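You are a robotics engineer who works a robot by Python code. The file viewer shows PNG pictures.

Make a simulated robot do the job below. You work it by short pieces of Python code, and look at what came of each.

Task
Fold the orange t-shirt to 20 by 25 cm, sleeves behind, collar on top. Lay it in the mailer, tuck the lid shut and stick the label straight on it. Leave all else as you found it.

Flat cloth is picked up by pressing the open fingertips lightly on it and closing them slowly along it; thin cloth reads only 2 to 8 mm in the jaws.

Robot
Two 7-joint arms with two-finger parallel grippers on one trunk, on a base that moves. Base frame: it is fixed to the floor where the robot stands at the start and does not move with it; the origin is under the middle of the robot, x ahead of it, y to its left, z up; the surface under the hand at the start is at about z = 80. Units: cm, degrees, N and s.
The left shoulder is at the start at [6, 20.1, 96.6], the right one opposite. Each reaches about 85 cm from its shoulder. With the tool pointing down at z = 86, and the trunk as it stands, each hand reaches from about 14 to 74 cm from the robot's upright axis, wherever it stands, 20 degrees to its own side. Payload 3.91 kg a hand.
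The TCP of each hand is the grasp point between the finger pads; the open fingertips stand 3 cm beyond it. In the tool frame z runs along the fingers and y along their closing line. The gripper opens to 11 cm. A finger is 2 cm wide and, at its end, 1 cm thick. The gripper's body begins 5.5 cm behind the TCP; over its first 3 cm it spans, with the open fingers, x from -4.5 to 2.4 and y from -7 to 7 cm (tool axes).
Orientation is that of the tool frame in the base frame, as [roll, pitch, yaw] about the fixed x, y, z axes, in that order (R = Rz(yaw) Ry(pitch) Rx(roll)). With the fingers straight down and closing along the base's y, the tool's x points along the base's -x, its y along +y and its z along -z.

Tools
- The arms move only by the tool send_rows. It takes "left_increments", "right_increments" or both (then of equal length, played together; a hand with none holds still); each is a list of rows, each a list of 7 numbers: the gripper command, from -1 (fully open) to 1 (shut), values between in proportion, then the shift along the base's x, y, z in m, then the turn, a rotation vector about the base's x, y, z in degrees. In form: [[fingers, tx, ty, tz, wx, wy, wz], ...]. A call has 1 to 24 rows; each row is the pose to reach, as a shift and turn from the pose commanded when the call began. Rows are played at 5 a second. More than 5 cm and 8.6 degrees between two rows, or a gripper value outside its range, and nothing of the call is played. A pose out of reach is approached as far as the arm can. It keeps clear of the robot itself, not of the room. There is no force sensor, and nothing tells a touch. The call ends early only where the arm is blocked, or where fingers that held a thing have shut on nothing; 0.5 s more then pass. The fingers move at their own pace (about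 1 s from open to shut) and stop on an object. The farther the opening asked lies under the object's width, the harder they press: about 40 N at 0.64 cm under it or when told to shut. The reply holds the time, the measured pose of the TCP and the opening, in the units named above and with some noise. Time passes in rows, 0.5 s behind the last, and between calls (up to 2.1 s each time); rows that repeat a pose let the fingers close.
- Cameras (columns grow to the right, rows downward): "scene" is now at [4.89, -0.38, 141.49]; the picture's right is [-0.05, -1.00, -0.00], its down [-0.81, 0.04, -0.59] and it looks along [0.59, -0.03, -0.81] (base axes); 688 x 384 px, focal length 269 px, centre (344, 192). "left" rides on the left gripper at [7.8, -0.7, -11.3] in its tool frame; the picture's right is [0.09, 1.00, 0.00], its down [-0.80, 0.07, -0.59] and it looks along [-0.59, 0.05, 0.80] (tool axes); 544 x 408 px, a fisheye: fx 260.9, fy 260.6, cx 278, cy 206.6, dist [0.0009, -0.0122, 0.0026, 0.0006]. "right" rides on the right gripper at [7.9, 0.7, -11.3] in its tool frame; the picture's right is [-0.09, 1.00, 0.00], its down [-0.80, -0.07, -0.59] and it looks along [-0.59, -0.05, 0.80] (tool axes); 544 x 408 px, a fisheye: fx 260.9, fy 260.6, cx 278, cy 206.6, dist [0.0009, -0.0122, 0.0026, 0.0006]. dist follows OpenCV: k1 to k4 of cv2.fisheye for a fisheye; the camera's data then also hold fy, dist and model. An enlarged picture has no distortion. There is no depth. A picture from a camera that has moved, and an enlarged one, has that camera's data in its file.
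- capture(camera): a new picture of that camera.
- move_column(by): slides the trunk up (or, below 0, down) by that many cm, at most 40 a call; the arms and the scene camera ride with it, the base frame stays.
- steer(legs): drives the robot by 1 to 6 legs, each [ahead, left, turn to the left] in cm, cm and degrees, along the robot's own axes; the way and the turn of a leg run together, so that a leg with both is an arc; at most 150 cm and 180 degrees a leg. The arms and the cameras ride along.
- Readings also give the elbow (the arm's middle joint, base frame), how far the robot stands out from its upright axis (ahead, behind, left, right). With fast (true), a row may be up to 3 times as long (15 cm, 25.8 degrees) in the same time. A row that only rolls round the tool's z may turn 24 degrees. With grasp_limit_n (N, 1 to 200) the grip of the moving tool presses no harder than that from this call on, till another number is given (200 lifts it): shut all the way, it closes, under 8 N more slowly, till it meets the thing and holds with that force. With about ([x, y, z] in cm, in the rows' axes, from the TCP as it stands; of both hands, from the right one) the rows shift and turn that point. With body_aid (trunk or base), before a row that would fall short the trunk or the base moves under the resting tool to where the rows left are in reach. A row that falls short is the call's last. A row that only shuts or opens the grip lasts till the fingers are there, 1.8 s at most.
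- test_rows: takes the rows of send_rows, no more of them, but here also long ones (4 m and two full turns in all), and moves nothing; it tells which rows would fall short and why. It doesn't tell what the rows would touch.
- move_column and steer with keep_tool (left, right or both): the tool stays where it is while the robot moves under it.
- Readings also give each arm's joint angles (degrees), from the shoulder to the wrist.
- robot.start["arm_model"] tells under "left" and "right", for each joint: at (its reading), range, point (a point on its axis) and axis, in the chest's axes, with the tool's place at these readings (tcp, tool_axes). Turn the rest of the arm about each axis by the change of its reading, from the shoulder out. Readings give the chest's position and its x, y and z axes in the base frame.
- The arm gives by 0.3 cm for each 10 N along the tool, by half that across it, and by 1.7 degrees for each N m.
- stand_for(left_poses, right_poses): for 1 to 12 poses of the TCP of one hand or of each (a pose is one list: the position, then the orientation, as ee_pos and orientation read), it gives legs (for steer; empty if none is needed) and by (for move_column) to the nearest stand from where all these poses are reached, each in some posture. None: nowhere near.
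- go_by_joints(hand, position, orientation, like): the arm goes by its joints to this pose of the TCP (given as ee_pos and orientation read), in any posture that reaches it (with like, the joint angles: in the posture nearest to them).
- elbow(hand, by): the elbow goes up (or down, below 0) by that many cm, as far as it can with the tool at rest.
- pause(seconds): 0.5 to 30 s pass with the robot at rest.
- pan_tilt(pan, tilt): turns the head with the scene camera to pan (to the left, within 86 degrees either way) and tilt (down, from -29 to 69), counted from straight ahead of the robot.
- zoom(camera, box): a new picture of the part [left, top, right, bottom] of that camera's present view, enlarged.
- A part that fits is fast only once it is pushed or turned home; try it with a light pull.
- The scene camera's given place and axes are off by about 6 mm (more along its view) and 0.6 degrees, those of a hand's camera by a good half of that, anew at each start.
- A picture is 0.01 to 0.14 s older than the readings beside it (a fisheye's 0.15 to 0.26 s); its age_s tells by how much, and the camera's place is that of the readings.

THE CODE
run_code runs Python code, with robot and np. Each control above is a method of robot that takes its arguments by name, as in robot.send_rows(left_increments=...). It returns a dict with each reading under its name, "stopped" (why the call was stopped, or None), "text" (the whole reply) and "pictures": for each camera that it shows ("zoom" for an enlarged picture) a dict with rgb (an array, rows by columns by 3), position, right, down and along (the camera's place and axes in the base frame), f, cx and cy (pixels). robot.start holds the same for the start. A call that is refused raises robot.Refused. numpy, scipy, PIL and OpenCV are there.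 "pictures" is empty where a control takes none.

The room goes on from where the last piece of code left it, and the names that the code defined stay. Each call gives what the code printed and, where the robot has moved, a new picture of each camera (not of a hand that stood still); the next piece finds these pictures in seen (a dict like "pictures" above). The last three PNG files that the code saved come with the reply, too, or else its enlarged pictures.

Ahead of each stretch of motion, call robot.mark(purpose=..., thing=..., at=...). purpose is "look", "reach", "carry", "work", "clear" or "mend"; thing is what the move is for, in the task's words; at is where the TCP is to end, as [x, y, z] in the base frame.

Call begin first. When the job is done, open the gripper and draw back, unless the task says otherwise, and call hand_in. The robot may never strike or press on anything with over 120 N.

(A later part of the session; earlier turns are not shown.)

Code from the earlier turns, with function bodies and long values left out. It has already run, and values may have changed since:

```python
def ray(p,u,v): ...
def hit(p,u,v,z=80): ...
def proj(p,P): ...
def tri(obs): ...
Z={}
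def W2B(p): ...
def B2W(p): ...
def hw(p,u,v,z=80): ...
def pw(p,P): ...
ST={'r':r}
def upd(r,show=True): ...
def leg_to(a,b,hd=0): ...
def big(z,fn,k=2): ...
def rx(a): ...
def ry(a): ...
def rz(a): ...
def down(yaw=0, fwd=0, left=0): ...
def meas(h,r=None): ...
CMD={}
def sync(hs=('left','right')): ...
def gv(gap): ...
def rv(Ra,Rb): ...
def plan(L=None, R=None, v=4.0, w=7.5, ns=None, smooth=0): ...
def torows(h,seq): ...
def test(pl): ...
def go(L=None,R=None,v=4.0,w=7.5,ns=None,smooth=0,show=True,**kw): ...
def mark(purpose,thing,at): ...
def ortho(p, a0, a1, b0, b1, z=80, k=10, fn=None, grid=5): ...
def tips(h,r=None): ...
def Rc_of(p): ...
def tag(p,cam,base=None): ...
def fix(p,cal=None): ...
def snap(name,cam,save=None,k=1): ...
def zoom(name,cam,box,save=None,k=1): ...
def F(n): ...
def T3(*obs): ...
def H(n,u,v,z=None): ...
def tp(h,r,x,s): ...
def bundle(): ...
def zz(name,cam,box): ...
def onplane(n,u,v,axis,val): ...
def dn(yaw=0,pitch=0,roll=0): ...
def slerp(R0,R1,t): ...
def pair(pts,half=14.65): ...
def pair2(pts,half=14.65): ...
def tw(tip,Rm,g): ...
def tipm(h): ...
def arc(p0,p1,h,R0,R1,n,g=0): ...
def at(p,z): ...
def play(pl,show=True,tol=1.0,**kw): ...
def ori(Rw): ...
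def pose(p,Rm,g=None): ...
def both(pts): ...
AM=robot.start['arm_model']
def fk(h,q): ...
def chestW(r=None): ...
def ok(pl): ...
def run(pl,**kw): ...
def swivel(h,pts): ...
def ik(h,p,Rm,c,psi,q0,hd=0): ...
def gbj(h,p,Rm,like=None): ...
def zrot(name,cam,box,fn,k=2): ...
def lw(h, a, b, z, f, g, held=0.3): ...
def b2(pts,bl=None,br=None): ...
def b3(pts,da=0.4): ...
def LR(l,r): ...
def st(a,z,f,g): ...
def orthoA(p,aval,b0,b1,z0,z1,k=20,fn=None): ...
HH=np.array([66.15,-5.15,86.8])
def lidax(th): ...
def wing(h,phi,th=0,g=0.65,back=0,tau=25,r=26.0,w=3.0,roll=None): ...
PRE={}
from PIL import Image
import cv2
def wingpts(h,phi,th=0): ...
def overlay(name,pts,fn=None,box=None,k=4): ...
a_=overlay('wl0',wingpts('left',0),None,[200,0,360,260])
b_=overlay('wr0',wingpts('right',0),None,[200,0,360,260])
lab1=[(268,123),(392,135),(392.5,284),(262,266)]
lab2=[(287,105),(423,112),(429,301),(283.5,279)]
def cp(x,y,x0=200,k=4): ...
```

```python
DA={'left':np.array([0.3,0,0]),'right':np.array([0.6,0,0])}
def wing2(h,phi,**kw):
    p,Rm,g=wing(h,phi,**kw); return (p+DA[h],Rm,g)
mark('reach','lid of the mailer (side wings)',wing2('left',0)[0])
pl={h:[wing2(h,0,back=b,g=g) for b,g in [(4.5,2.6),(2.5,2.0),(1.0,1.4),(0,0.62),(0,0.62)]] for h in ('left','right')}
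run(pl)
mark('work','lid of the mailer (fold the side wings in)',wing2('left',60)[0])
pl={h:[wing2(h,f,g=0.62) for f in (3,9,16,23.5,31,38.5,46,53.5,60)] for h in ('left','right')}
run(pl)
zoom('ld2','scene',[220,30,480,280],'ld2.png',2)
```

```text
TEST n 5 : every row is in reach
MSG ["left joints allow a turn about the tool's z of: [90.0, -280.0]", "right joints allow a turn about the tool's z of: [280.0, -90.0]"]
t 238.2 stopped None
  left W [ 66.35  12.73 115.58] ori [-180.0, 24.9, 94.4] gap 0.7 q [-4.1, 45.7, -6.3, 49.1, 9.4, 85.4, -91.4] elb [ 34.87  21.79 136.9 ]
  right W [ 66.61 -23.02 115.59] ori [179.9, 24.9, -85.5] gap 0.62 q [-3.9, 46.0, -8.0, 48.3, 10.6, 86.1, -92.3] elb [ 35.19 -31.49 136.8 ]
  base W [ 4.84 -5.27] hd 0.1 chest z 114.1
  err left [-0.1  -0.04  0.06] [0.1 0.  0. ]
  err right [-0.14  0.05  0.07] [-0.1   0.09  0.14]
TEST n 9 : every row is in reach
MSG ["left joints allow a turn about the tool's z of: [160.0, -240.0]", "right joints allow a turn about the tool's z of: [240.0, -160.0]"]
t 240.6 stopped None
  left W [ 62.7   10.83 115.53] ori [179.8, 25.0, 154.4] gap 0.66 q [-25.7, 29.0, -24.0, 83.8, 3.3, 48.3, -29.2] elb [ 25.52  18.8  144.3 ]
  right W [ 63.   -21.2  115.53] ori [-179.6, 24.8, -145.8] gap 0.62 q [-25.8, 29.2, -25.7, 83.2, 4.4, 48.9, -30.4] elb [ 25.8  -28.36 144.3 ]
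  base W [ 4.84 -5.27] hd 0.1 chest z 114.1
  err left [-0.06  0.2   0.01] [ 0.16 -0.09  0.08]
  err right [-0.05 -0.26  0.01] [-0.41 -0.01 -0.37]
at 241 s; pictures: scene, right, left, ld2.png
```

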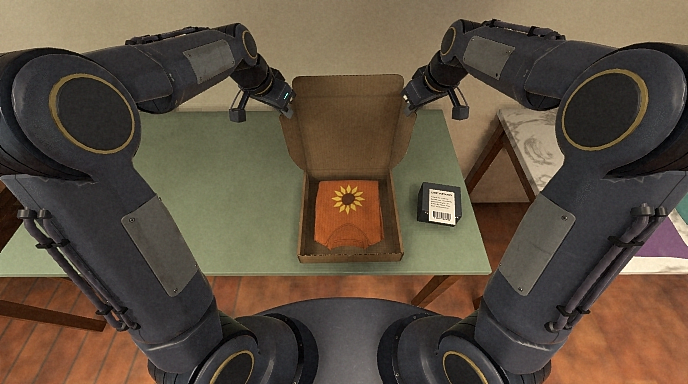

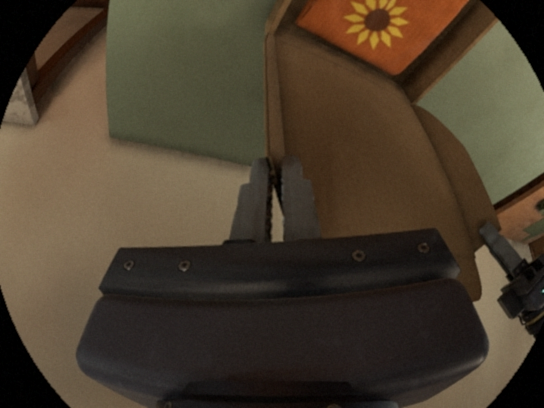

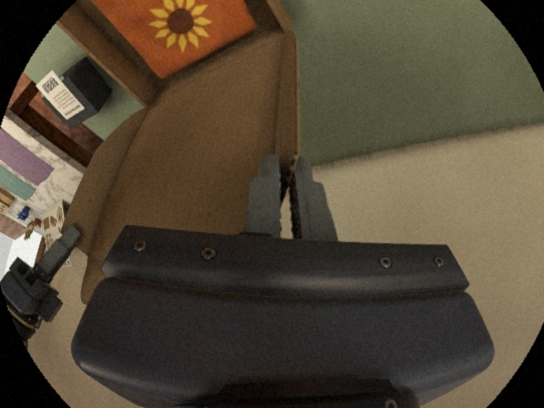

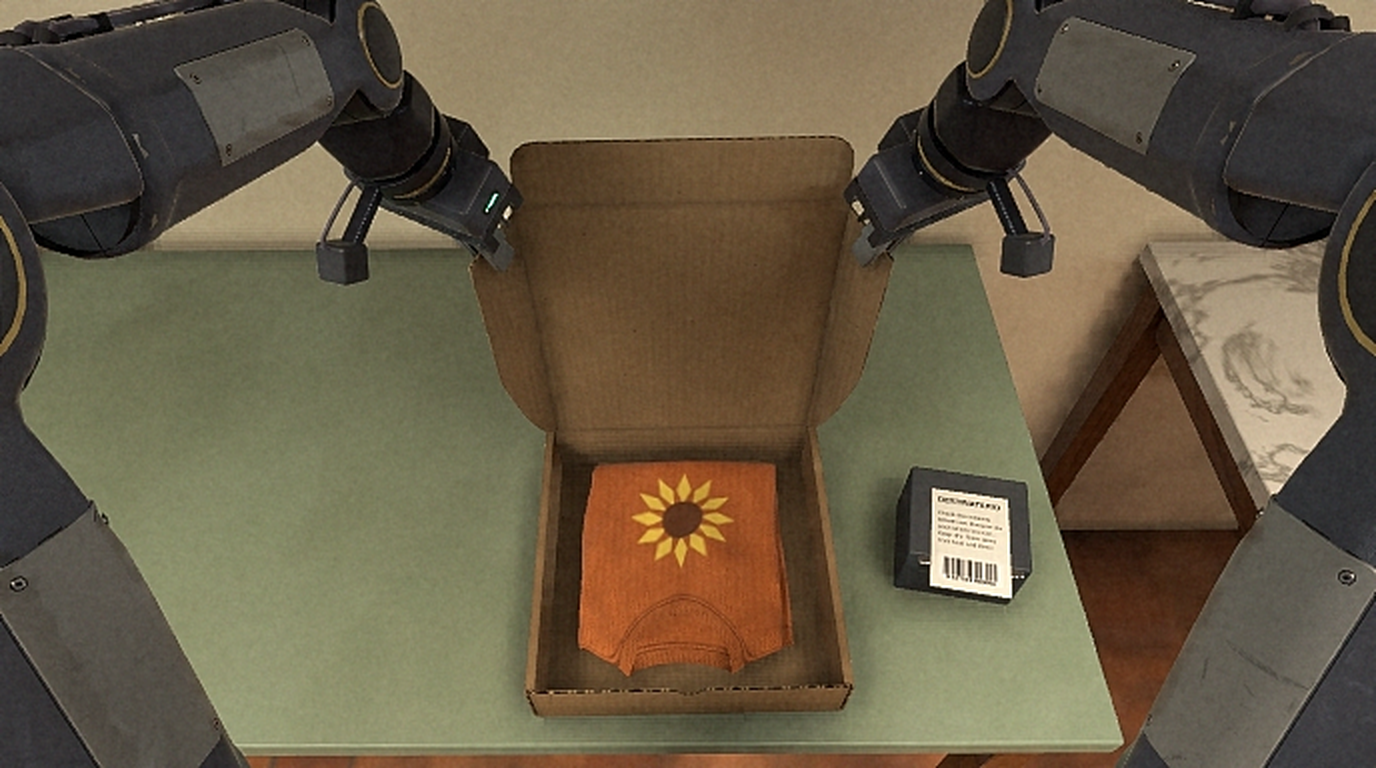

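```python
zoom('bx2','scene',[270,150,470,290])
ortho(F('bx2'),28,72,-45,16,86.7,16,'o1.png')
snap('wl1','left'); snap('wr1','right'); zoom('ld3','scene',[260,60,440,180],'ld3.png',2)
a_=overlay('wl1',[p+DA['left'] for p in wingpts('left',60)],None,[200,0,360,260])
b_=overlay('wr1',[p+DA['right'] for p in wingpts('right',60)],None,[200,0,360,260])
Image.fromarray(np.hstack([a_,b_])).save('ab.png')
```

```text
at 241 s; pictures: o1.png, ld3.png, ab.png
```

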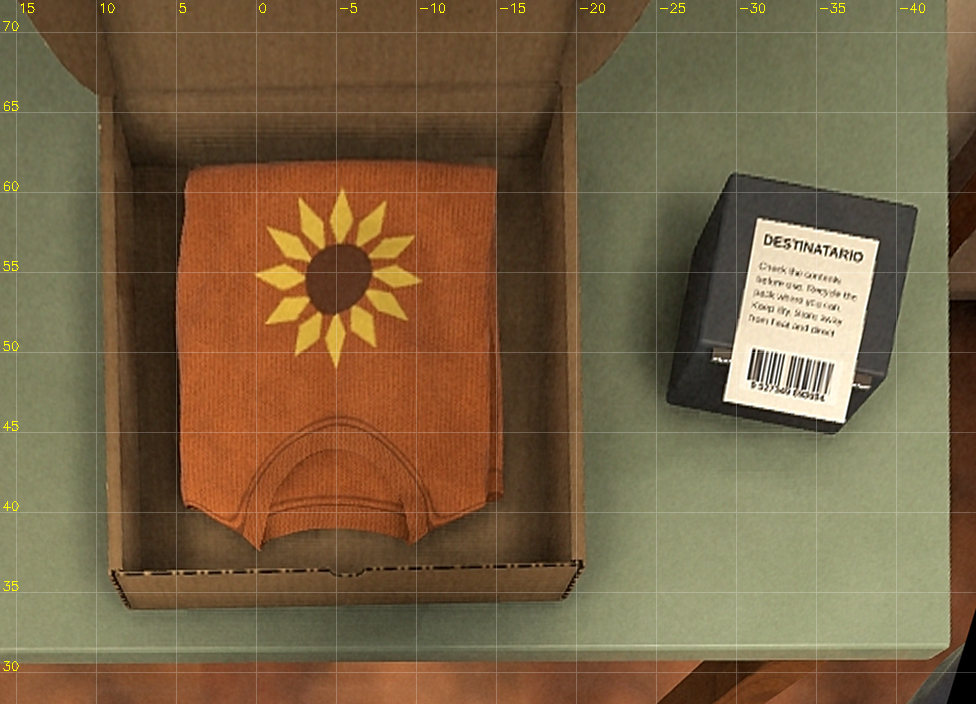

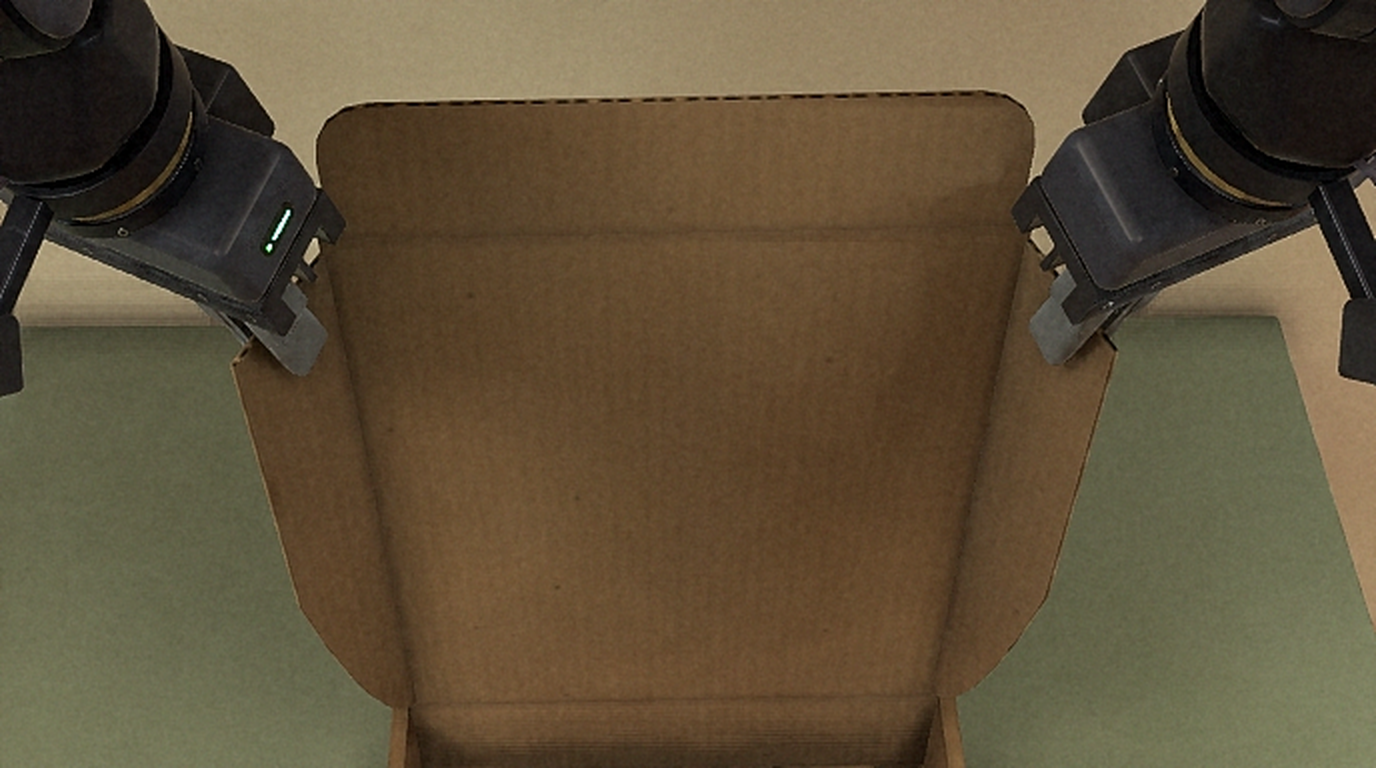

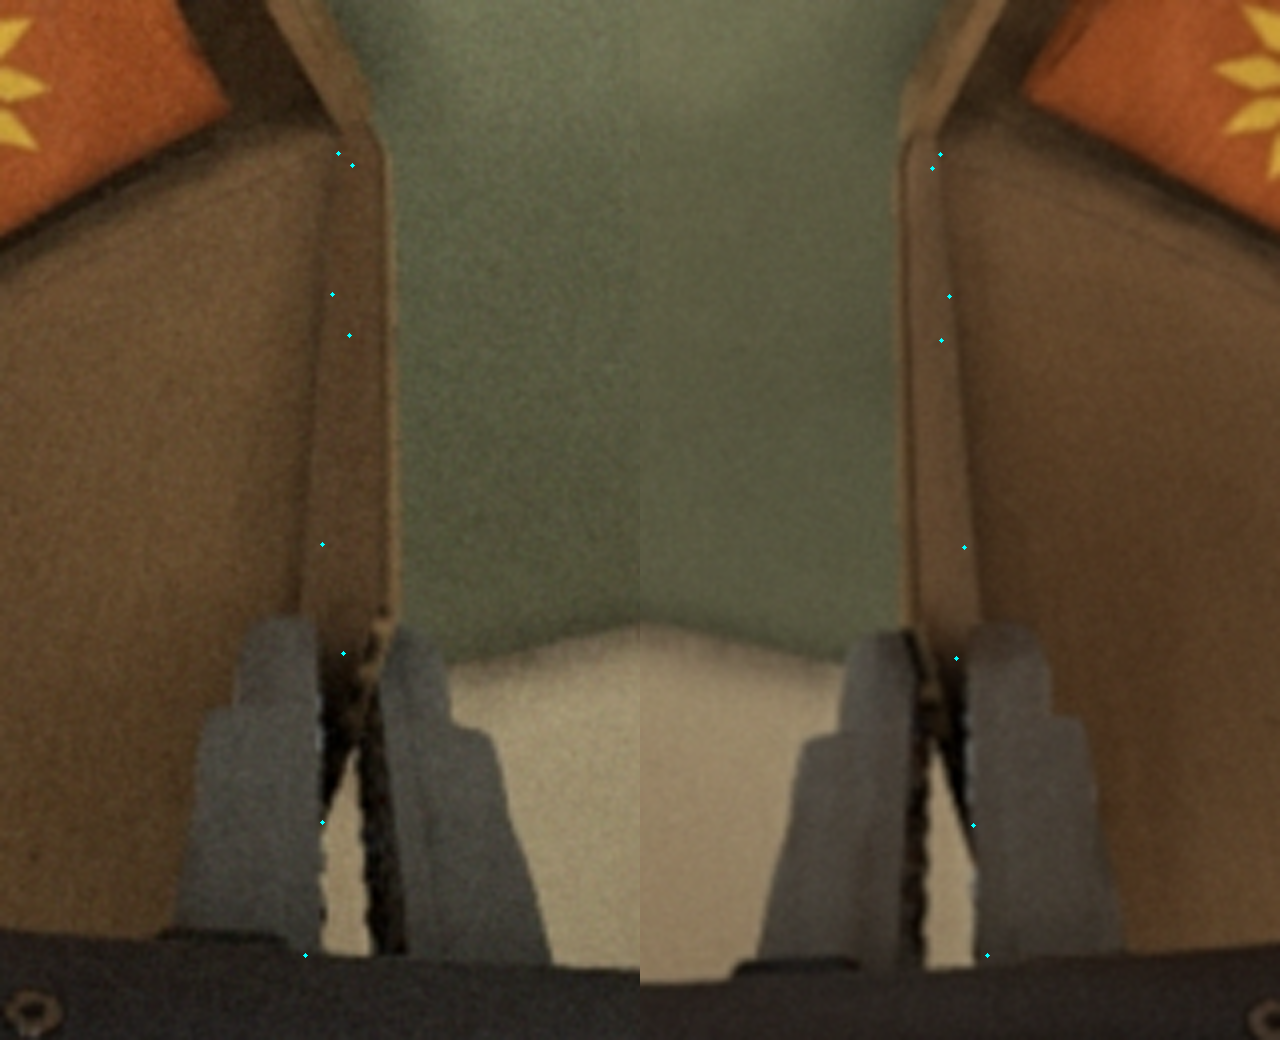

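```python
for h,mnt in (('left',[7.8,-0.7,-11.3]),('right',[7.9,0.7,-11.3])):
    for i in range(3):
        r=robot.capture(camera=h); p=r['pictures'][h]
        print(h,B2W(p['position'])-(CMD[h][0]+CMD[h][1]@np.array(mnt)))
    print('ref',B2W(Z['wl0' if h=='left' else 'wr0']['position']))
print(r['text'])
print(T3(('ld3',235/2,364/2),('wl1',)+cp(392,612)))
print(T3(('ld3',1115/2,349/2),('wr1',)+cp(908-640,625)))
for u,v in [(330,245),(1028,228),(412,705),(938,695)]: print(onplane('ld3',u/2,v/2,2,116.55 if v<400 else 86.8))
```

```text
left [-0.18  0.18 -0.08]
left [-0.18  0.18 -0.08]
left [-0.18  0.18 -0.08]
ref [ 65.48  27.46 127.78]
right [-0.05 -0.1   0.06]
right [-0.05 -0.1   0.06]
right [-0.05 -0.1   0.06]
ref [ 65.63 -37.13 127.79]
taken
(array([ 61.67,  11.92, 113.58]), array([0.02, 0.02]))
(array([ 62.31, -22.08, 113.49]), array([0.04, 0.04]))
[ 64.87   8.1  116.55]
[ 65.68 -18.59 116.55]
[66.05  8.74 86.8 ]
[ 66.62 -19.12  86.8 ]
at 241 s; pictures: none, as the robot has not moved
```

```python
DA={'left':np.array([0.15,0,0]),'right':np.array([0.4,0,0])}
mark('work','lid of the mailer (fold the side wings in)',wing2('left',112)[0])
seq=[(64,67,.62),(69,74.5,.62),(75,82,.62),(82,89.5,.62),(89,97,.62),(96.5,104.5,.62),(104,112,.62),(109,117,.62),(112,120,.62),(112,120,.62),(110,116,1.4),(104,109,2.2),(98,101.5,3),(93,95,3),(91,91,3)]
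pl={h:[wing2(h,f,roll=ro,g=g) for f,ro,g in seq] for h in ('left','right')}
run(pl)
zoom('ld4','scene',[260,60,440,180],'ld4.png',2)
```

```text
TEST n 15 : every row is in reach
MSG ["left joints allow a turn about the tool's z of: [210.0, -200.0]", "right joints allow a turn about the tool's z of: [200.0, -210.0]"]
t 244.1 stopped None
  left W [ 61.94   8.38 115.56] ori [179.5, 25.3, -174.7] gap 3.01 q [-46.1, 34.1, -41.9, 86.9, -3.7, 44.7, 12.1] elb [ 23.9  12.1 145.1]
  right W [ 62.18 -18.72 115.59] ori [-179.8, 24.9, -176.4] gap 3.04 q [-45.8, 34.2, -43.2, 86.5, -1.7, 45.2, 9.8] elb [ 24.2  -21.82 145.  ]
  base W [ 4.84 -5.27] hd 0.1 chest z 114.06
  err left [-0.1  -0.04  0.04] [ 0.46 -0.29  0.11]
  err right [-0.11  0.01  0.07] [-0.18  0.1   0.12]
at 244 s; pictures: scene, right, left, ld4.png
```

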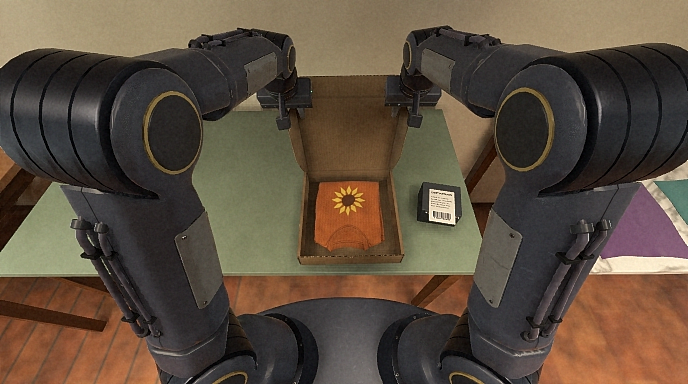

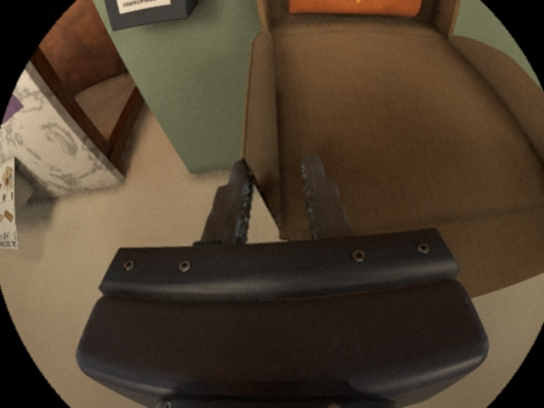

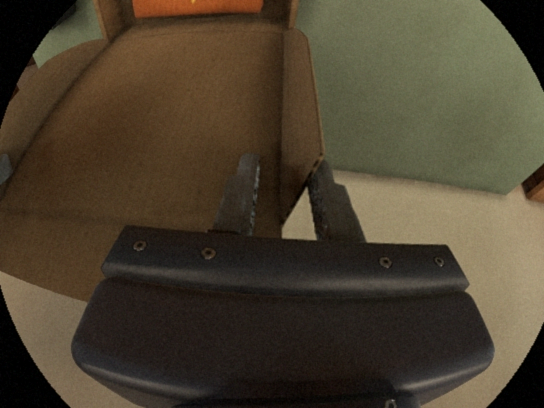

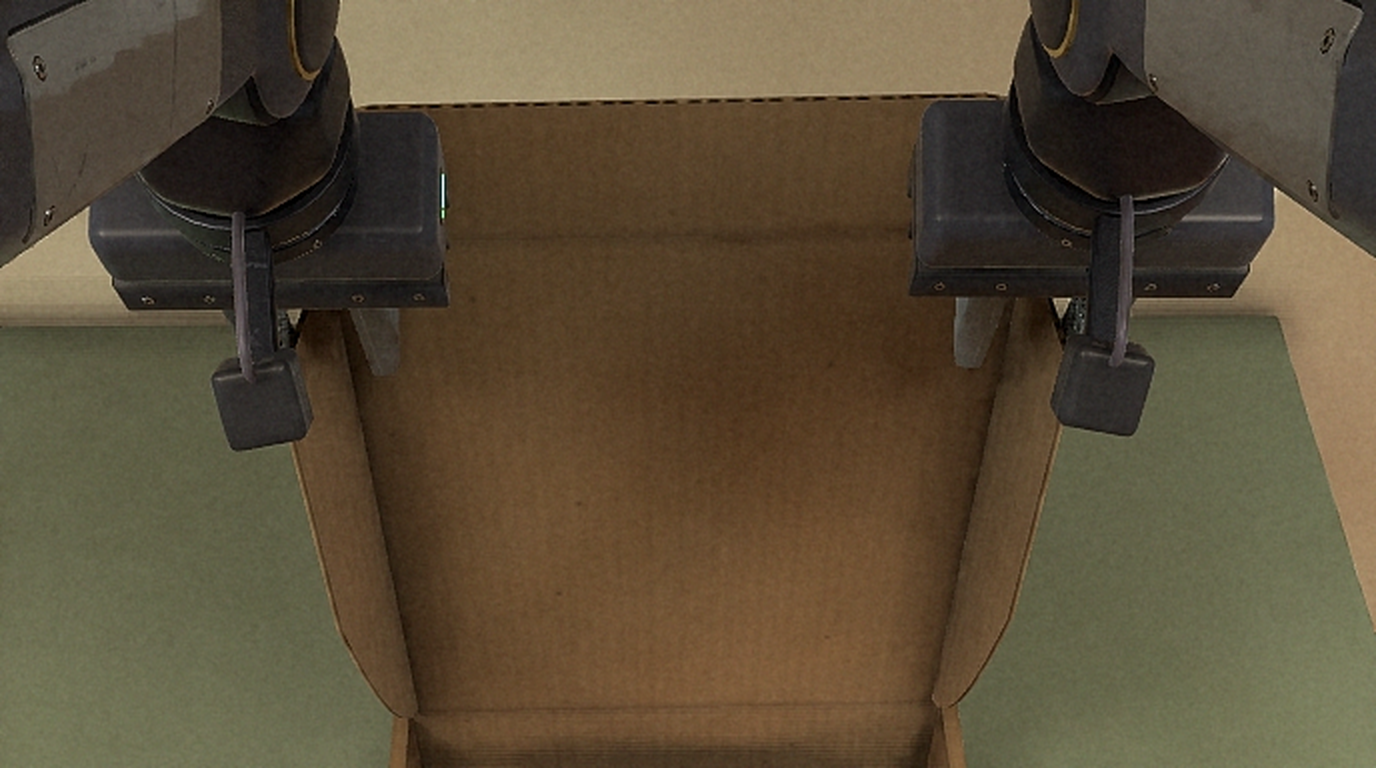

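```python
zoom('wl2','left',[230,100,390,260],None); zoom('wr2','right',[190,100,350,260],None)
Image.fromarray(np.hstack([cv2.resize(Z['wl2']['rgb'],None,fx=1.3,fy=1.3),cv2.resize(Z['wr2']['rgb'],None,fx=1.3,fy=1.3)])).save('ab.png')
for u,v in [(343,635),(1006,628)]: print(onplane('ld4',u/2,v/2,2,99.3))
for u,v in [(300,607),(1047,598)]: print('prev',onplane('ld3',u/2,v/2,2,99.3))
for u,v in [(415,716),(938,703)]: print(onplane('ld4',u/2,v/2,2,86.8))
```

```text
[60.14  9.83 99.3 ]
[ 60.44 -19.98  99.3 ]
prev [61.87 11.97 99.3 ]
prev [ 62.27 -22.05  99.3 ]
[65.26  8.51 86.8 ]
[ 66.04 -19.07  86.8 ]
at 244 s; pictures: ab.png
```

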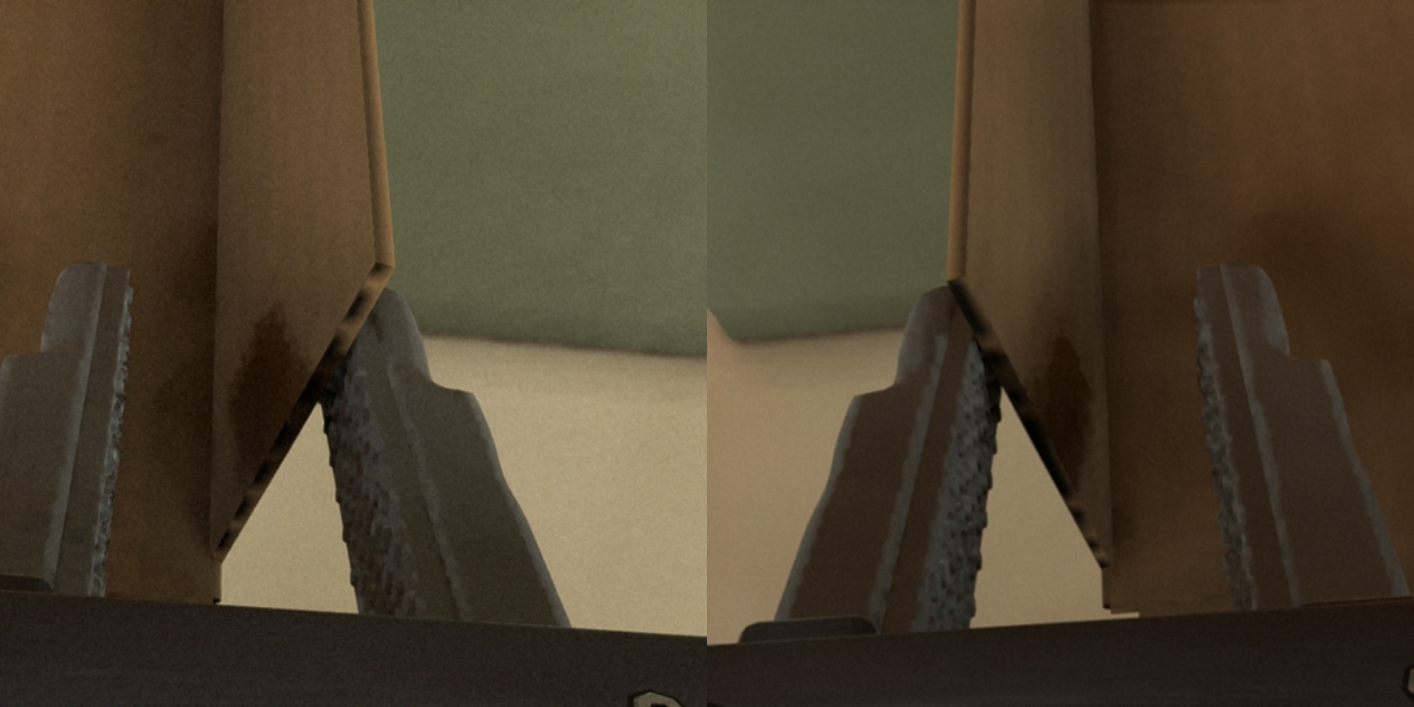

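```python
mark('clear','lid of the mailer (let the side wings go)',wing2('left',91)[0])
pl={h:[wing2(h,91,roll=91,g=g) for g in (5,6.5)] for h in ('left','right')}
run(pl)
zoom('ld5','scene',[260,60,440,180],'ld5.png',2)
```

```text
TEST n 2 : every row is in reach
MSG ["left joints allow a turn about the tool's z of: [210.0, -200.0]", "right joints allow a turn about the tool's z of: [200.0, -210.0]"]
t 245.6 stopped None
  left W [ 61.95   8.46 115.61] ori [179.8, 25.2, -174.7] gap 6.51 q [-45.8, 33.9, -41.7, 86.7, -3.4, 44.9, 11.8] elb [ 23.91  12.2  145.1 ]
  right W [ 62.19 -18.73 115.63] ori [-179.8, 24.8, -176.3] gap 6.53 q [-45.7, 34.2, -43.2, 86.3, -1.6, 45.5, 9.7] elb [ 24.2  -21.82 145.  ]
  base W [ 4.83 -5.27] hd 0.1 chest z 114.06
  err left [-0.08  0.04  0.09] [ 0.18 -0.2  -0.02]
  err right [-0.1  -0.    0.11] [-0.18  0.2   0.22]
at 246 s; pictures: scene, right, left, ld5.png
```

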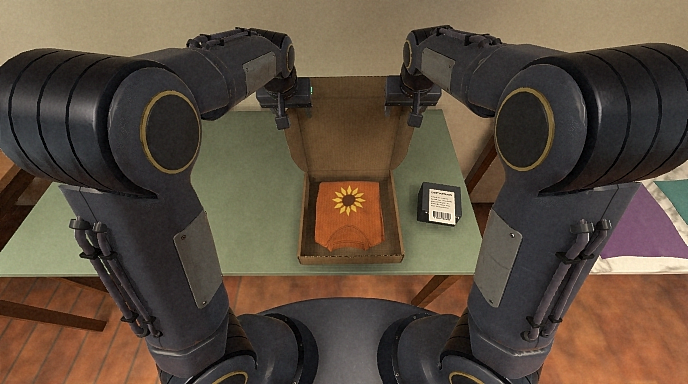

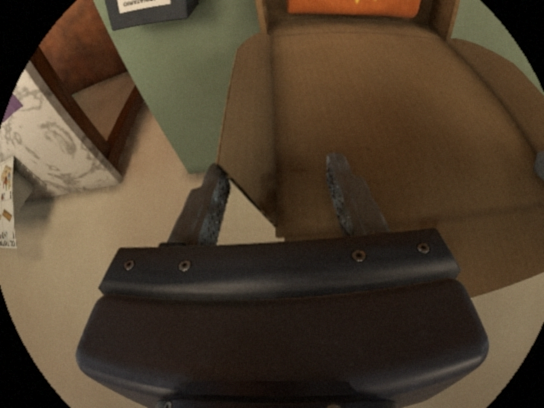

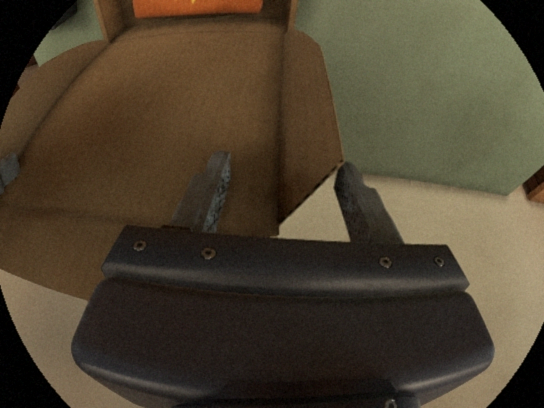

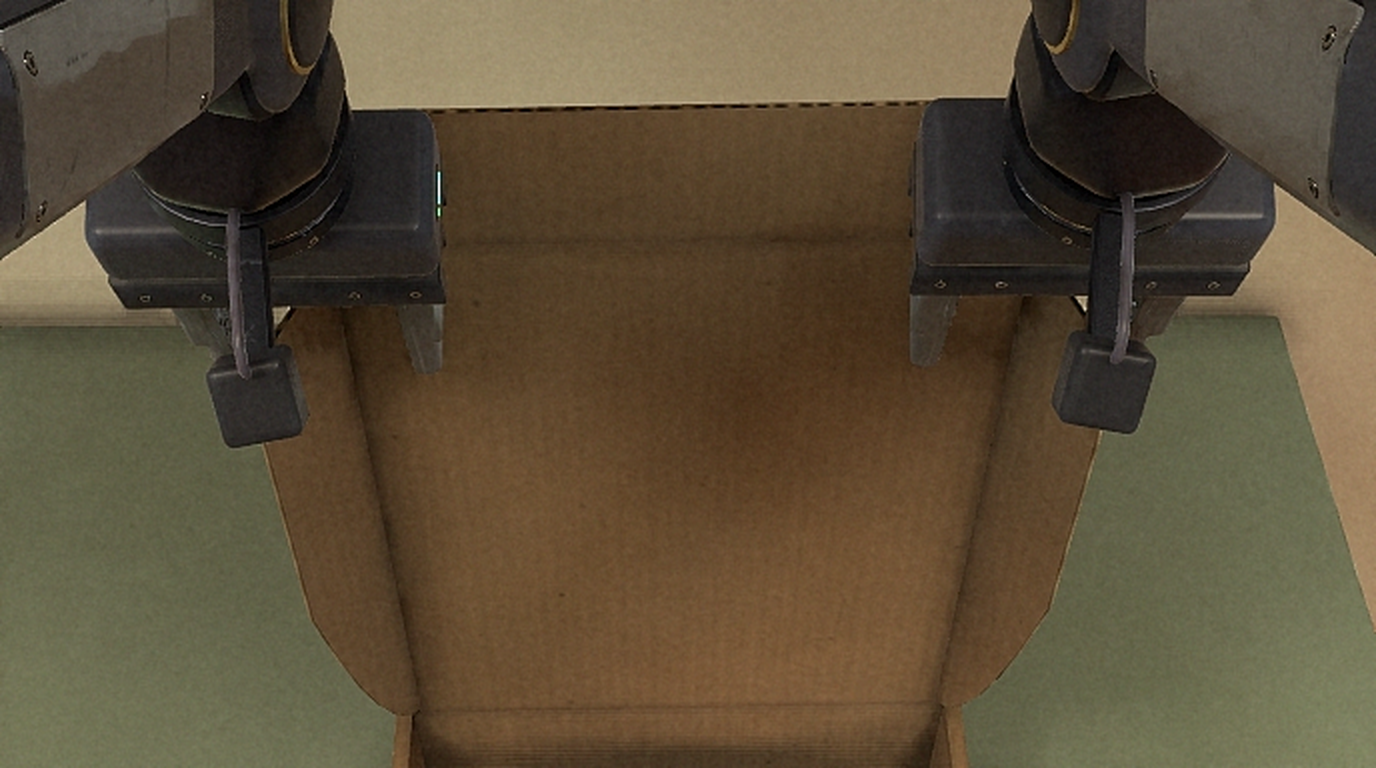

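```python
zoom('wl3','left',[270,120,390,240],None); zoom('wr3','right',[170,120,290,240],None)
Image.fromarray(np.hstack([cv2.resize(Z['wl3']['rgb'],None,fx=1.3,fy=1.3),cv2.resize(Z['wr3']['rgb'],None,fx=1.3,fy=1.3)])).save('ab.png')
for u,v in [(313,621),(1049,609)]: print(onplane('ld5',u/2,v/2,2,99.3))
print(Z['wl3']['rgb'].shape)
```

```text
[60.98 11.28 99.3 ]
[ 61.56 -22.06  99.3 ]
(544, 544, 3)
at 246 s; pictures: ab.png
```

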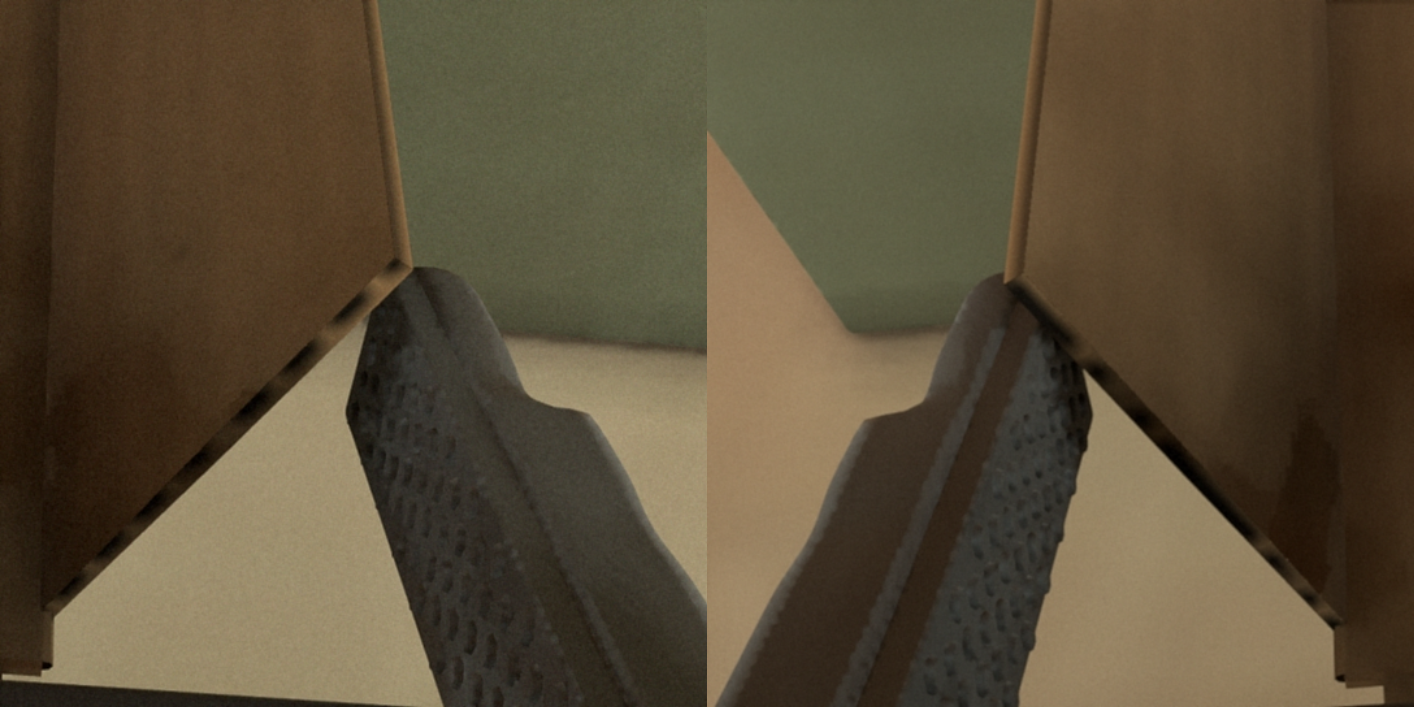

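```python
for h,n_,c1,c2 in (('left','wl3',(412,266),(53,612)),('right','wr3',(1005-707,281),(1335-707,628))):
    p,Rm=meas(h)[:2]
    for zz in (113.4,113.6,113.8,114.0):
        P=H(n_,c1[0]/1.3,c1[1]/1.3,zz); Q=H(n_,c2[0]/1.3,c2[1]/1.3,zz+2.0)
        print(h,zz,P,Q,'tool',Rm.T@(P-p),Rm.T@(Q-p),'len',np.linalg.norm((P-Q)[:2]).round(2),'ang',np.degrees(np.arctan2(abs((P-Q)[0]),abs((P-Q)[1]))).round(1))
```

```text
left 113.4 [ 61.15  11.65 113.4 ] [ 65.7    8.56 115.4 ] tool [1.63 3.2  1.69] [-3.31  0.03  1.79] len 5.51 ang 55.8
left 113.6 [ 60.91  11.56 113.6 ] [ 65.27   8.52 115.6 ] tool [1.76 3.1  1.41] [-3.    0.    1.42] len 5.31 ang 55.2
left 113.8 [ 60.67  11.46 113.8 ] [ 64.83   8.48 115.8 ] tool [1.89 3.01 1.12] [-2.69 -0.03  1.05] len 5.12 ang 54.5
left 114.0 [ 60.43  11.36 114.  ] [ 64.4    8.44 116.  ] tool [2.02 2.92 0.84] [-2.38 -0.06  0.69] len 4.92 ang 53.7
right 113.4 [ 61.58 -22.04 113.4 ] [ 66.32 -19.2  115.4 ] tool [ 1.45 -3.32  1.8 ] [-3.66 -0.42  1.95] len 5.53 ang 59.1
right 113.6 [ 61.33 -21.95 113.6 ] [ 65.87 -19.16 115.6 ] tool [ 1.59 -3.23  1.51] [-3.34 -0.39  1.58] len 5.33 ang 58.5
right 113.8 [ 61.09 -21.85 113.8 ] [ 65.42 -19.12 115.8 ] tool [ 1.73 -3.14  1.23] [-3.01 -0.35  1.21] len 5.12 ang 57.8
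right 114.0 [ 60.84 -21.76 114.  ] [ 64.98 -19.09 116.  ] tool [ 1.87 -3.05  0.94] [-2.69 -0.32  0.84] len 4.92 ang 57.1
at 246 s; pictures: none, as the robot has not moved
```

```python
zoom('bx3','scene',[270,150,470,290]); ortho(F('bx3'),28,72,-45,16,86.7,16,'o1.png')
print(AM['right']['range']); print(chestW())
def flapw(h,psi,g=0.62,gam=30,bt=0,w=3.2,back=0,roll=None,th=0):
    er,n=lidax(th); eb=np.array([0,1. if h=='left' else -1.,0]); p=np.radians(psi); t=np.radians(gam)
    ef=np.cos(p)*er+np.sin(p)*n
    tip=HH+29.75*er+bt*eb+w*ef
    if roll is not None: p=np.radians(roll); ef=np.cos(p)*er+np.sin(p)*n
    z=-np.cos(t)*ef-np.sin(t)*eb; x=np.cos(t)*eb-np.sin(t)*ef
    return tw(tip-back*z,np.stack([x,np.cross(z,x),z],1),g)
h='right'; q0=np.array(ST['r']['right_joint angles']); print('swivel now',swivel(h,fk(h,q0)[2]))
for gam in (25,40):
  for sw in (swivel(h,fk(h,q0)[2]),swivel(h,fk(h,PRE[h][2])[2])):
    q=PRE[h][2].copy(); print('gam',gam,'sw',round(sw))
    for psi in (0,20,40,60,80,100,115,130):
        p,Rm,g=flapw(h,psi,gam=gam,bt=-2); q,e,el=ik(h,p,Rm,chestW(),sw,q); print('  ',psi,q.round(0),round(e,2),el.round(0))
```

```text
[[-129.0, 129.0], [-84.0, 118.0], [-147.0, 147.0], [2.0, 152.0], [-164.0, 164.0], [-115.0, 115.0], [-172.0, 172.0]]
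(array([  5.08,  -4.92, 114.06]), array([[ 1., -0.,  0.],
       [ 0.,  1.,  0.],
       [-0.,  0.,  1.]]))
swivel now -3.066601883071779
gam 25 sw -3
Traceback (most recent call last):
  File "code100", line 16, in <module>
    p,Rm,g=flapw(h,psi,gam=gam,bt=-2); q,e,el=ik(h,p,Rm,chestW(),sw,q); print('  ',psi,q.round(0),round(e,2),el.round(0))
                                              ~~^^^^^^^^^^^^^^^^^^^^^^
  File "code56", line 7, in ik
    Rc=rz(hd); pt=Rc.T@(np.array(p)-c); Rt=Rc.T@Rm
                        ~~~~~~~~~~~^~
ValueError: setting an array element with a sequence. The requested array has an inhomogeneous shape after 2 dimensions. The detected shape was (2, 3) + inhomogeneous part.
at 246 s; pictures: o1.png
```

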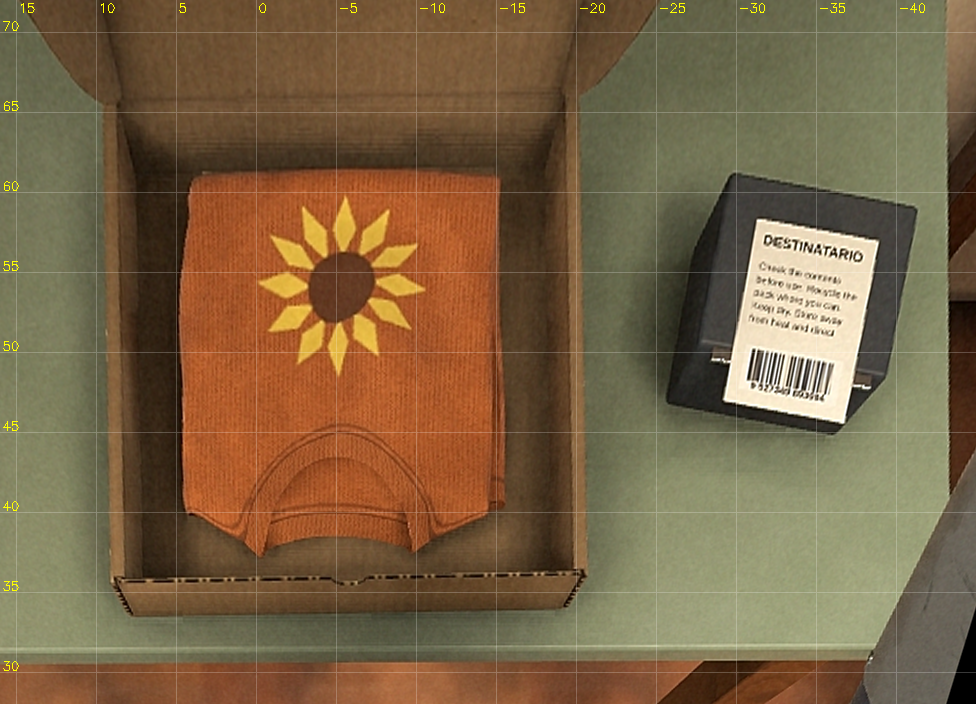

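```python
cW=chestW()[0]
h='right'
for gam in (25,40):
  for sw in (-3,-30,-60,30):
    q=PRE[h][2].copy(); print('gam',gam,'sw',round(sw))
    for psi in (0,20,40,60,80,100,115,130):
        p,Rm,g=flapw(h,psi,gam=gam,bt=-2); q,e,el=ik(h,p,Rm,cW,sw,q); print('  ',psi,q.round(0),round(e,2),el.round(0))
```

```text
gam 25 sw -3
   0 [-27.  57. -27.  31.  27.  94. -76.] 0.0 [ 36. -19. 136.]
   20 [-42.  41. -35.  66.  26.  61. -89.] 0.0 [ 28. -20. 143.]
   40 [ -54.   34.  -42.   89.   34.   30. -106.] 0.0 [ 22. -20. 146.]
   60 [ -60.   32.  -46.  103.   94.   11. -172.] 1.71 [ 20. -20. 146.]
   80 [-53.  37. -37. 117.  -8. -42. -78.] 0.0 [ 23. -19. 145.]
   100 [-43.  49. -29. 118.  -4. -75. -90.] 0.0 [ 30. -16. 141.]
   115 [-36.  60. -25. 113.  -5. -95. -96.] 0.0 [ 35. -15. 136.]
   130 [ -29.   69.  -23.  103.   -9. -110. -103.] 0.0 [ 38. -15. 131.]
gam 25 sw -30
   0 [-33.  61. -56.  31.  53.  98. -82.] 0.0 [ 36. -15. 135.]
   20 [ -54.   52.  -66.   66.   54.   71. -102.] 0.0 [ 27. -12. 141.]
   40 [ -68.   49.  -73.   89.   69.   46. -126.] 0.0 [ 20. -10. 143.]
   60 [ -76.   50.  -75.  106.  111.   33. -172.] 0.48 [ 17.  -9. 143.]
   80 [ -81.   74.  -91.  110.  134.   48. -172.] 8.55 [ 16.   2. 134.]
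   100 [ -79.  100. -100.  117.  164.   62. -172.] 14.07 [ 17.   8. 120.]
   115 [ -80.  104. -103.  117.  164.   59. -172.] 19.24 [ 17.   8. 118.]
   130 [ -82.  109. -107.  115.  164.   51. -172.] 25.08 [ 15.   8. 115.]
gam 25 sw -60
   0 [-36.  69. -86.  31.  81. 106. -85.] 0.0 [ 36. -12. 132.]
   20 [ -57.   67.  -94.   66.   80.   86. -109.] 0.0 [ 28.  -5. 135.]
   40 [ -70.   69.  -97.   89.   92.   67. -130.] 0.0 [ 22.  -1. 136.]
   60 [ -78.   73.  -95.  107.  119.   55. -160.] 0.0 [ 18.   1. 134.]
   80 [ -79.   90.  -98.  115.  150.   61. -172.] 3.94 [ 17.   6. 125.]
   100 [ -79.  103. -102.  118.  164.   63. -172.] 9.78 [ 17.   8. 118.]
   115 [ -81.  108. -106.  117.  164.   58. -172.] 15.95 [ 16.   8. 115.]
   130 [ -83.  113. -108.  116.  164.   49. -172.] 22.29 [ 15.   9. 112.]
gam 25 sw 30
   0 [-17.  56.  10.  31.  -4.  92. -67.] 0.0 [ 37. -24. 135.]
   20 [-15.  38.  14.  66. -12.  59. -68.] 0.0 [ 31. -29. 141.]
   40 [-12.  29.  19.  89. -32.  30. -57.] 0.0 [ 27. -32. 143.]
   60 [  -8.   27.   23.  107. -118.   17.   19.] 0.0 [ 26. -33. 143.]
   80 [  -5.   33.   25.  117. -164.   43.   52.] 1.14 [ 29. -33. 141.]
   100 [ -24.   43.    9.  118. -164.   71.   56.] 6.71 [ 32. -25. 141.]
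   115 [ -42.   61.  -18.  113. -164.   95.   77.] 8.94 [ 33. -12. 136.]
   130 [ -41.   75.  -26.  103. -164.  110.   83.] 9.77 [ 35.  -8. 130.]
gam 40 sw -3
   0 [-25.  52. -29.  43.  43.  87. -85.] 0.0 [ 35. -21. 137.]
   20 [ -37.   40.  -36.   70.   46.   62. -107.] 0.0 [ 29. -22. 143.]
   40 [ -46.   34.  -43.   90.   64.   41. -137.] 0.0 [ 24. -22. 145.]
   60 [ -51.   32.  -45.  100.   89.   32. -172.] 2.89 [ 22. -22. 146.]
   80 [ -19.   25.    1.  100.   65.    9. -172.] 11.44 [ 24. -31. 145.]
   100 [-35.  47. -32. 115. -29. -75. -81.] 0.0 [ 31. -20. 141.]
   115 [-29.  56. -28. 110. -29. -92. -93.] 0.0 [ 35. -19. 137.]
   130 [ -23.   64.  -25.  102.  -31. -104. -103.] 0.0 [ 39. -19. 132.]
gam 40 sw -30
   0 [-33.  59. -59.  43.  68.  95. -91.] 0.0 [ 35. -16. 136.]
   20 [ -49.   52.  -68.   70.   72.   76. -115.] 0.0 [ 28. -13. 141.]
   40 [ -61.   50.  -74.   90.   87.   60. -144.] 0.0 [ 24. -11. 142.]
   60 [ -67.   53.  -78.  102.  110.   57. -172.] 1.87 [ 22.  -9. 142.]
   80 [ -70.   81.  -97.  109.  142.   77. -172.] 9.46 [ 22.   2. 130.]
   100 [ -67.   98. -104.  114.  164.   86. -172.] 14.57 [ 24.   6. 120.]
   115 [ -69.  101. -108.  114.  164.   83. -172.] 19.9 [ 23.   6. 119.]
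   130 [ -72.  105. -113.  114.  164.   77. -172.] 25.82 [ 21.   7. 116.]
gam 40 sw -60
   0 [-37.  69. -89.  43.  95. 106. -93.] 0.0 [ 36. -12. 132.]
   20 [ -52.   68.  -94.   70.   96.   93. -117.] 0.0 [ 30.  -6. 134.]
   40 [ -62.   70.  -97.   90.  107.   82. -141.] 0.0 [ 26.  -3. 135.]
   60 [ -68.   73.  -95.  105.  126.   77. -167.] 0.0 [ 23.  -0. 133.]
   80 [ -67.   93. -101.  112.  155.   86. -172.] 4.51 [ 24.   5. 123.]
   100 [ -68.  101. -107.  115.  164.   86. -172.] 10.54 [ 24.   6. 119.]
   115 [ -70.  104. -111.  115.  164.   82. -172.] 16.8 [ 22.   7. 117.]
   130 [ -73.  110. -115.  115.  164.   75. -172.] 23.16 [ 20.   7. 114.]
gam 40 sw 30
   0 [-11.  51.  11.  43.  11.  81. -74.] 0.0 [ 37. -28. 136.]
   20 [ -8.  37.  14.  70.   9.  53. -86.] 0.0 [ 31. -32. 141.]
   40 [  -4.   29.   18.   90.   12.   26. -103.] 0.0 [ 27. -34. 142.]
   60 [ -0.  27.  21. 105. -71.  -8. -34.] 0.0 [ 26. -35. 142.]
   80 [  2.  32.  19. 114. -30. -34. -92.] 0.0 [ 29. -35. 141.]
   100 [   2.   43.   15.  115.  -35.  -60. -107.] 0.0 [ 34. -34. 137.]
   115 [   3.   52.   12.  110.  -44.  -75. -116.] 0.0 [ 38. -34. 133.]
   130 [   4.   61.   10.  102.  -53.  -86. -123.] 0.0 [ 40. -33. 129.]
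at 246 s; pictures: none, as the robot has not moved
```

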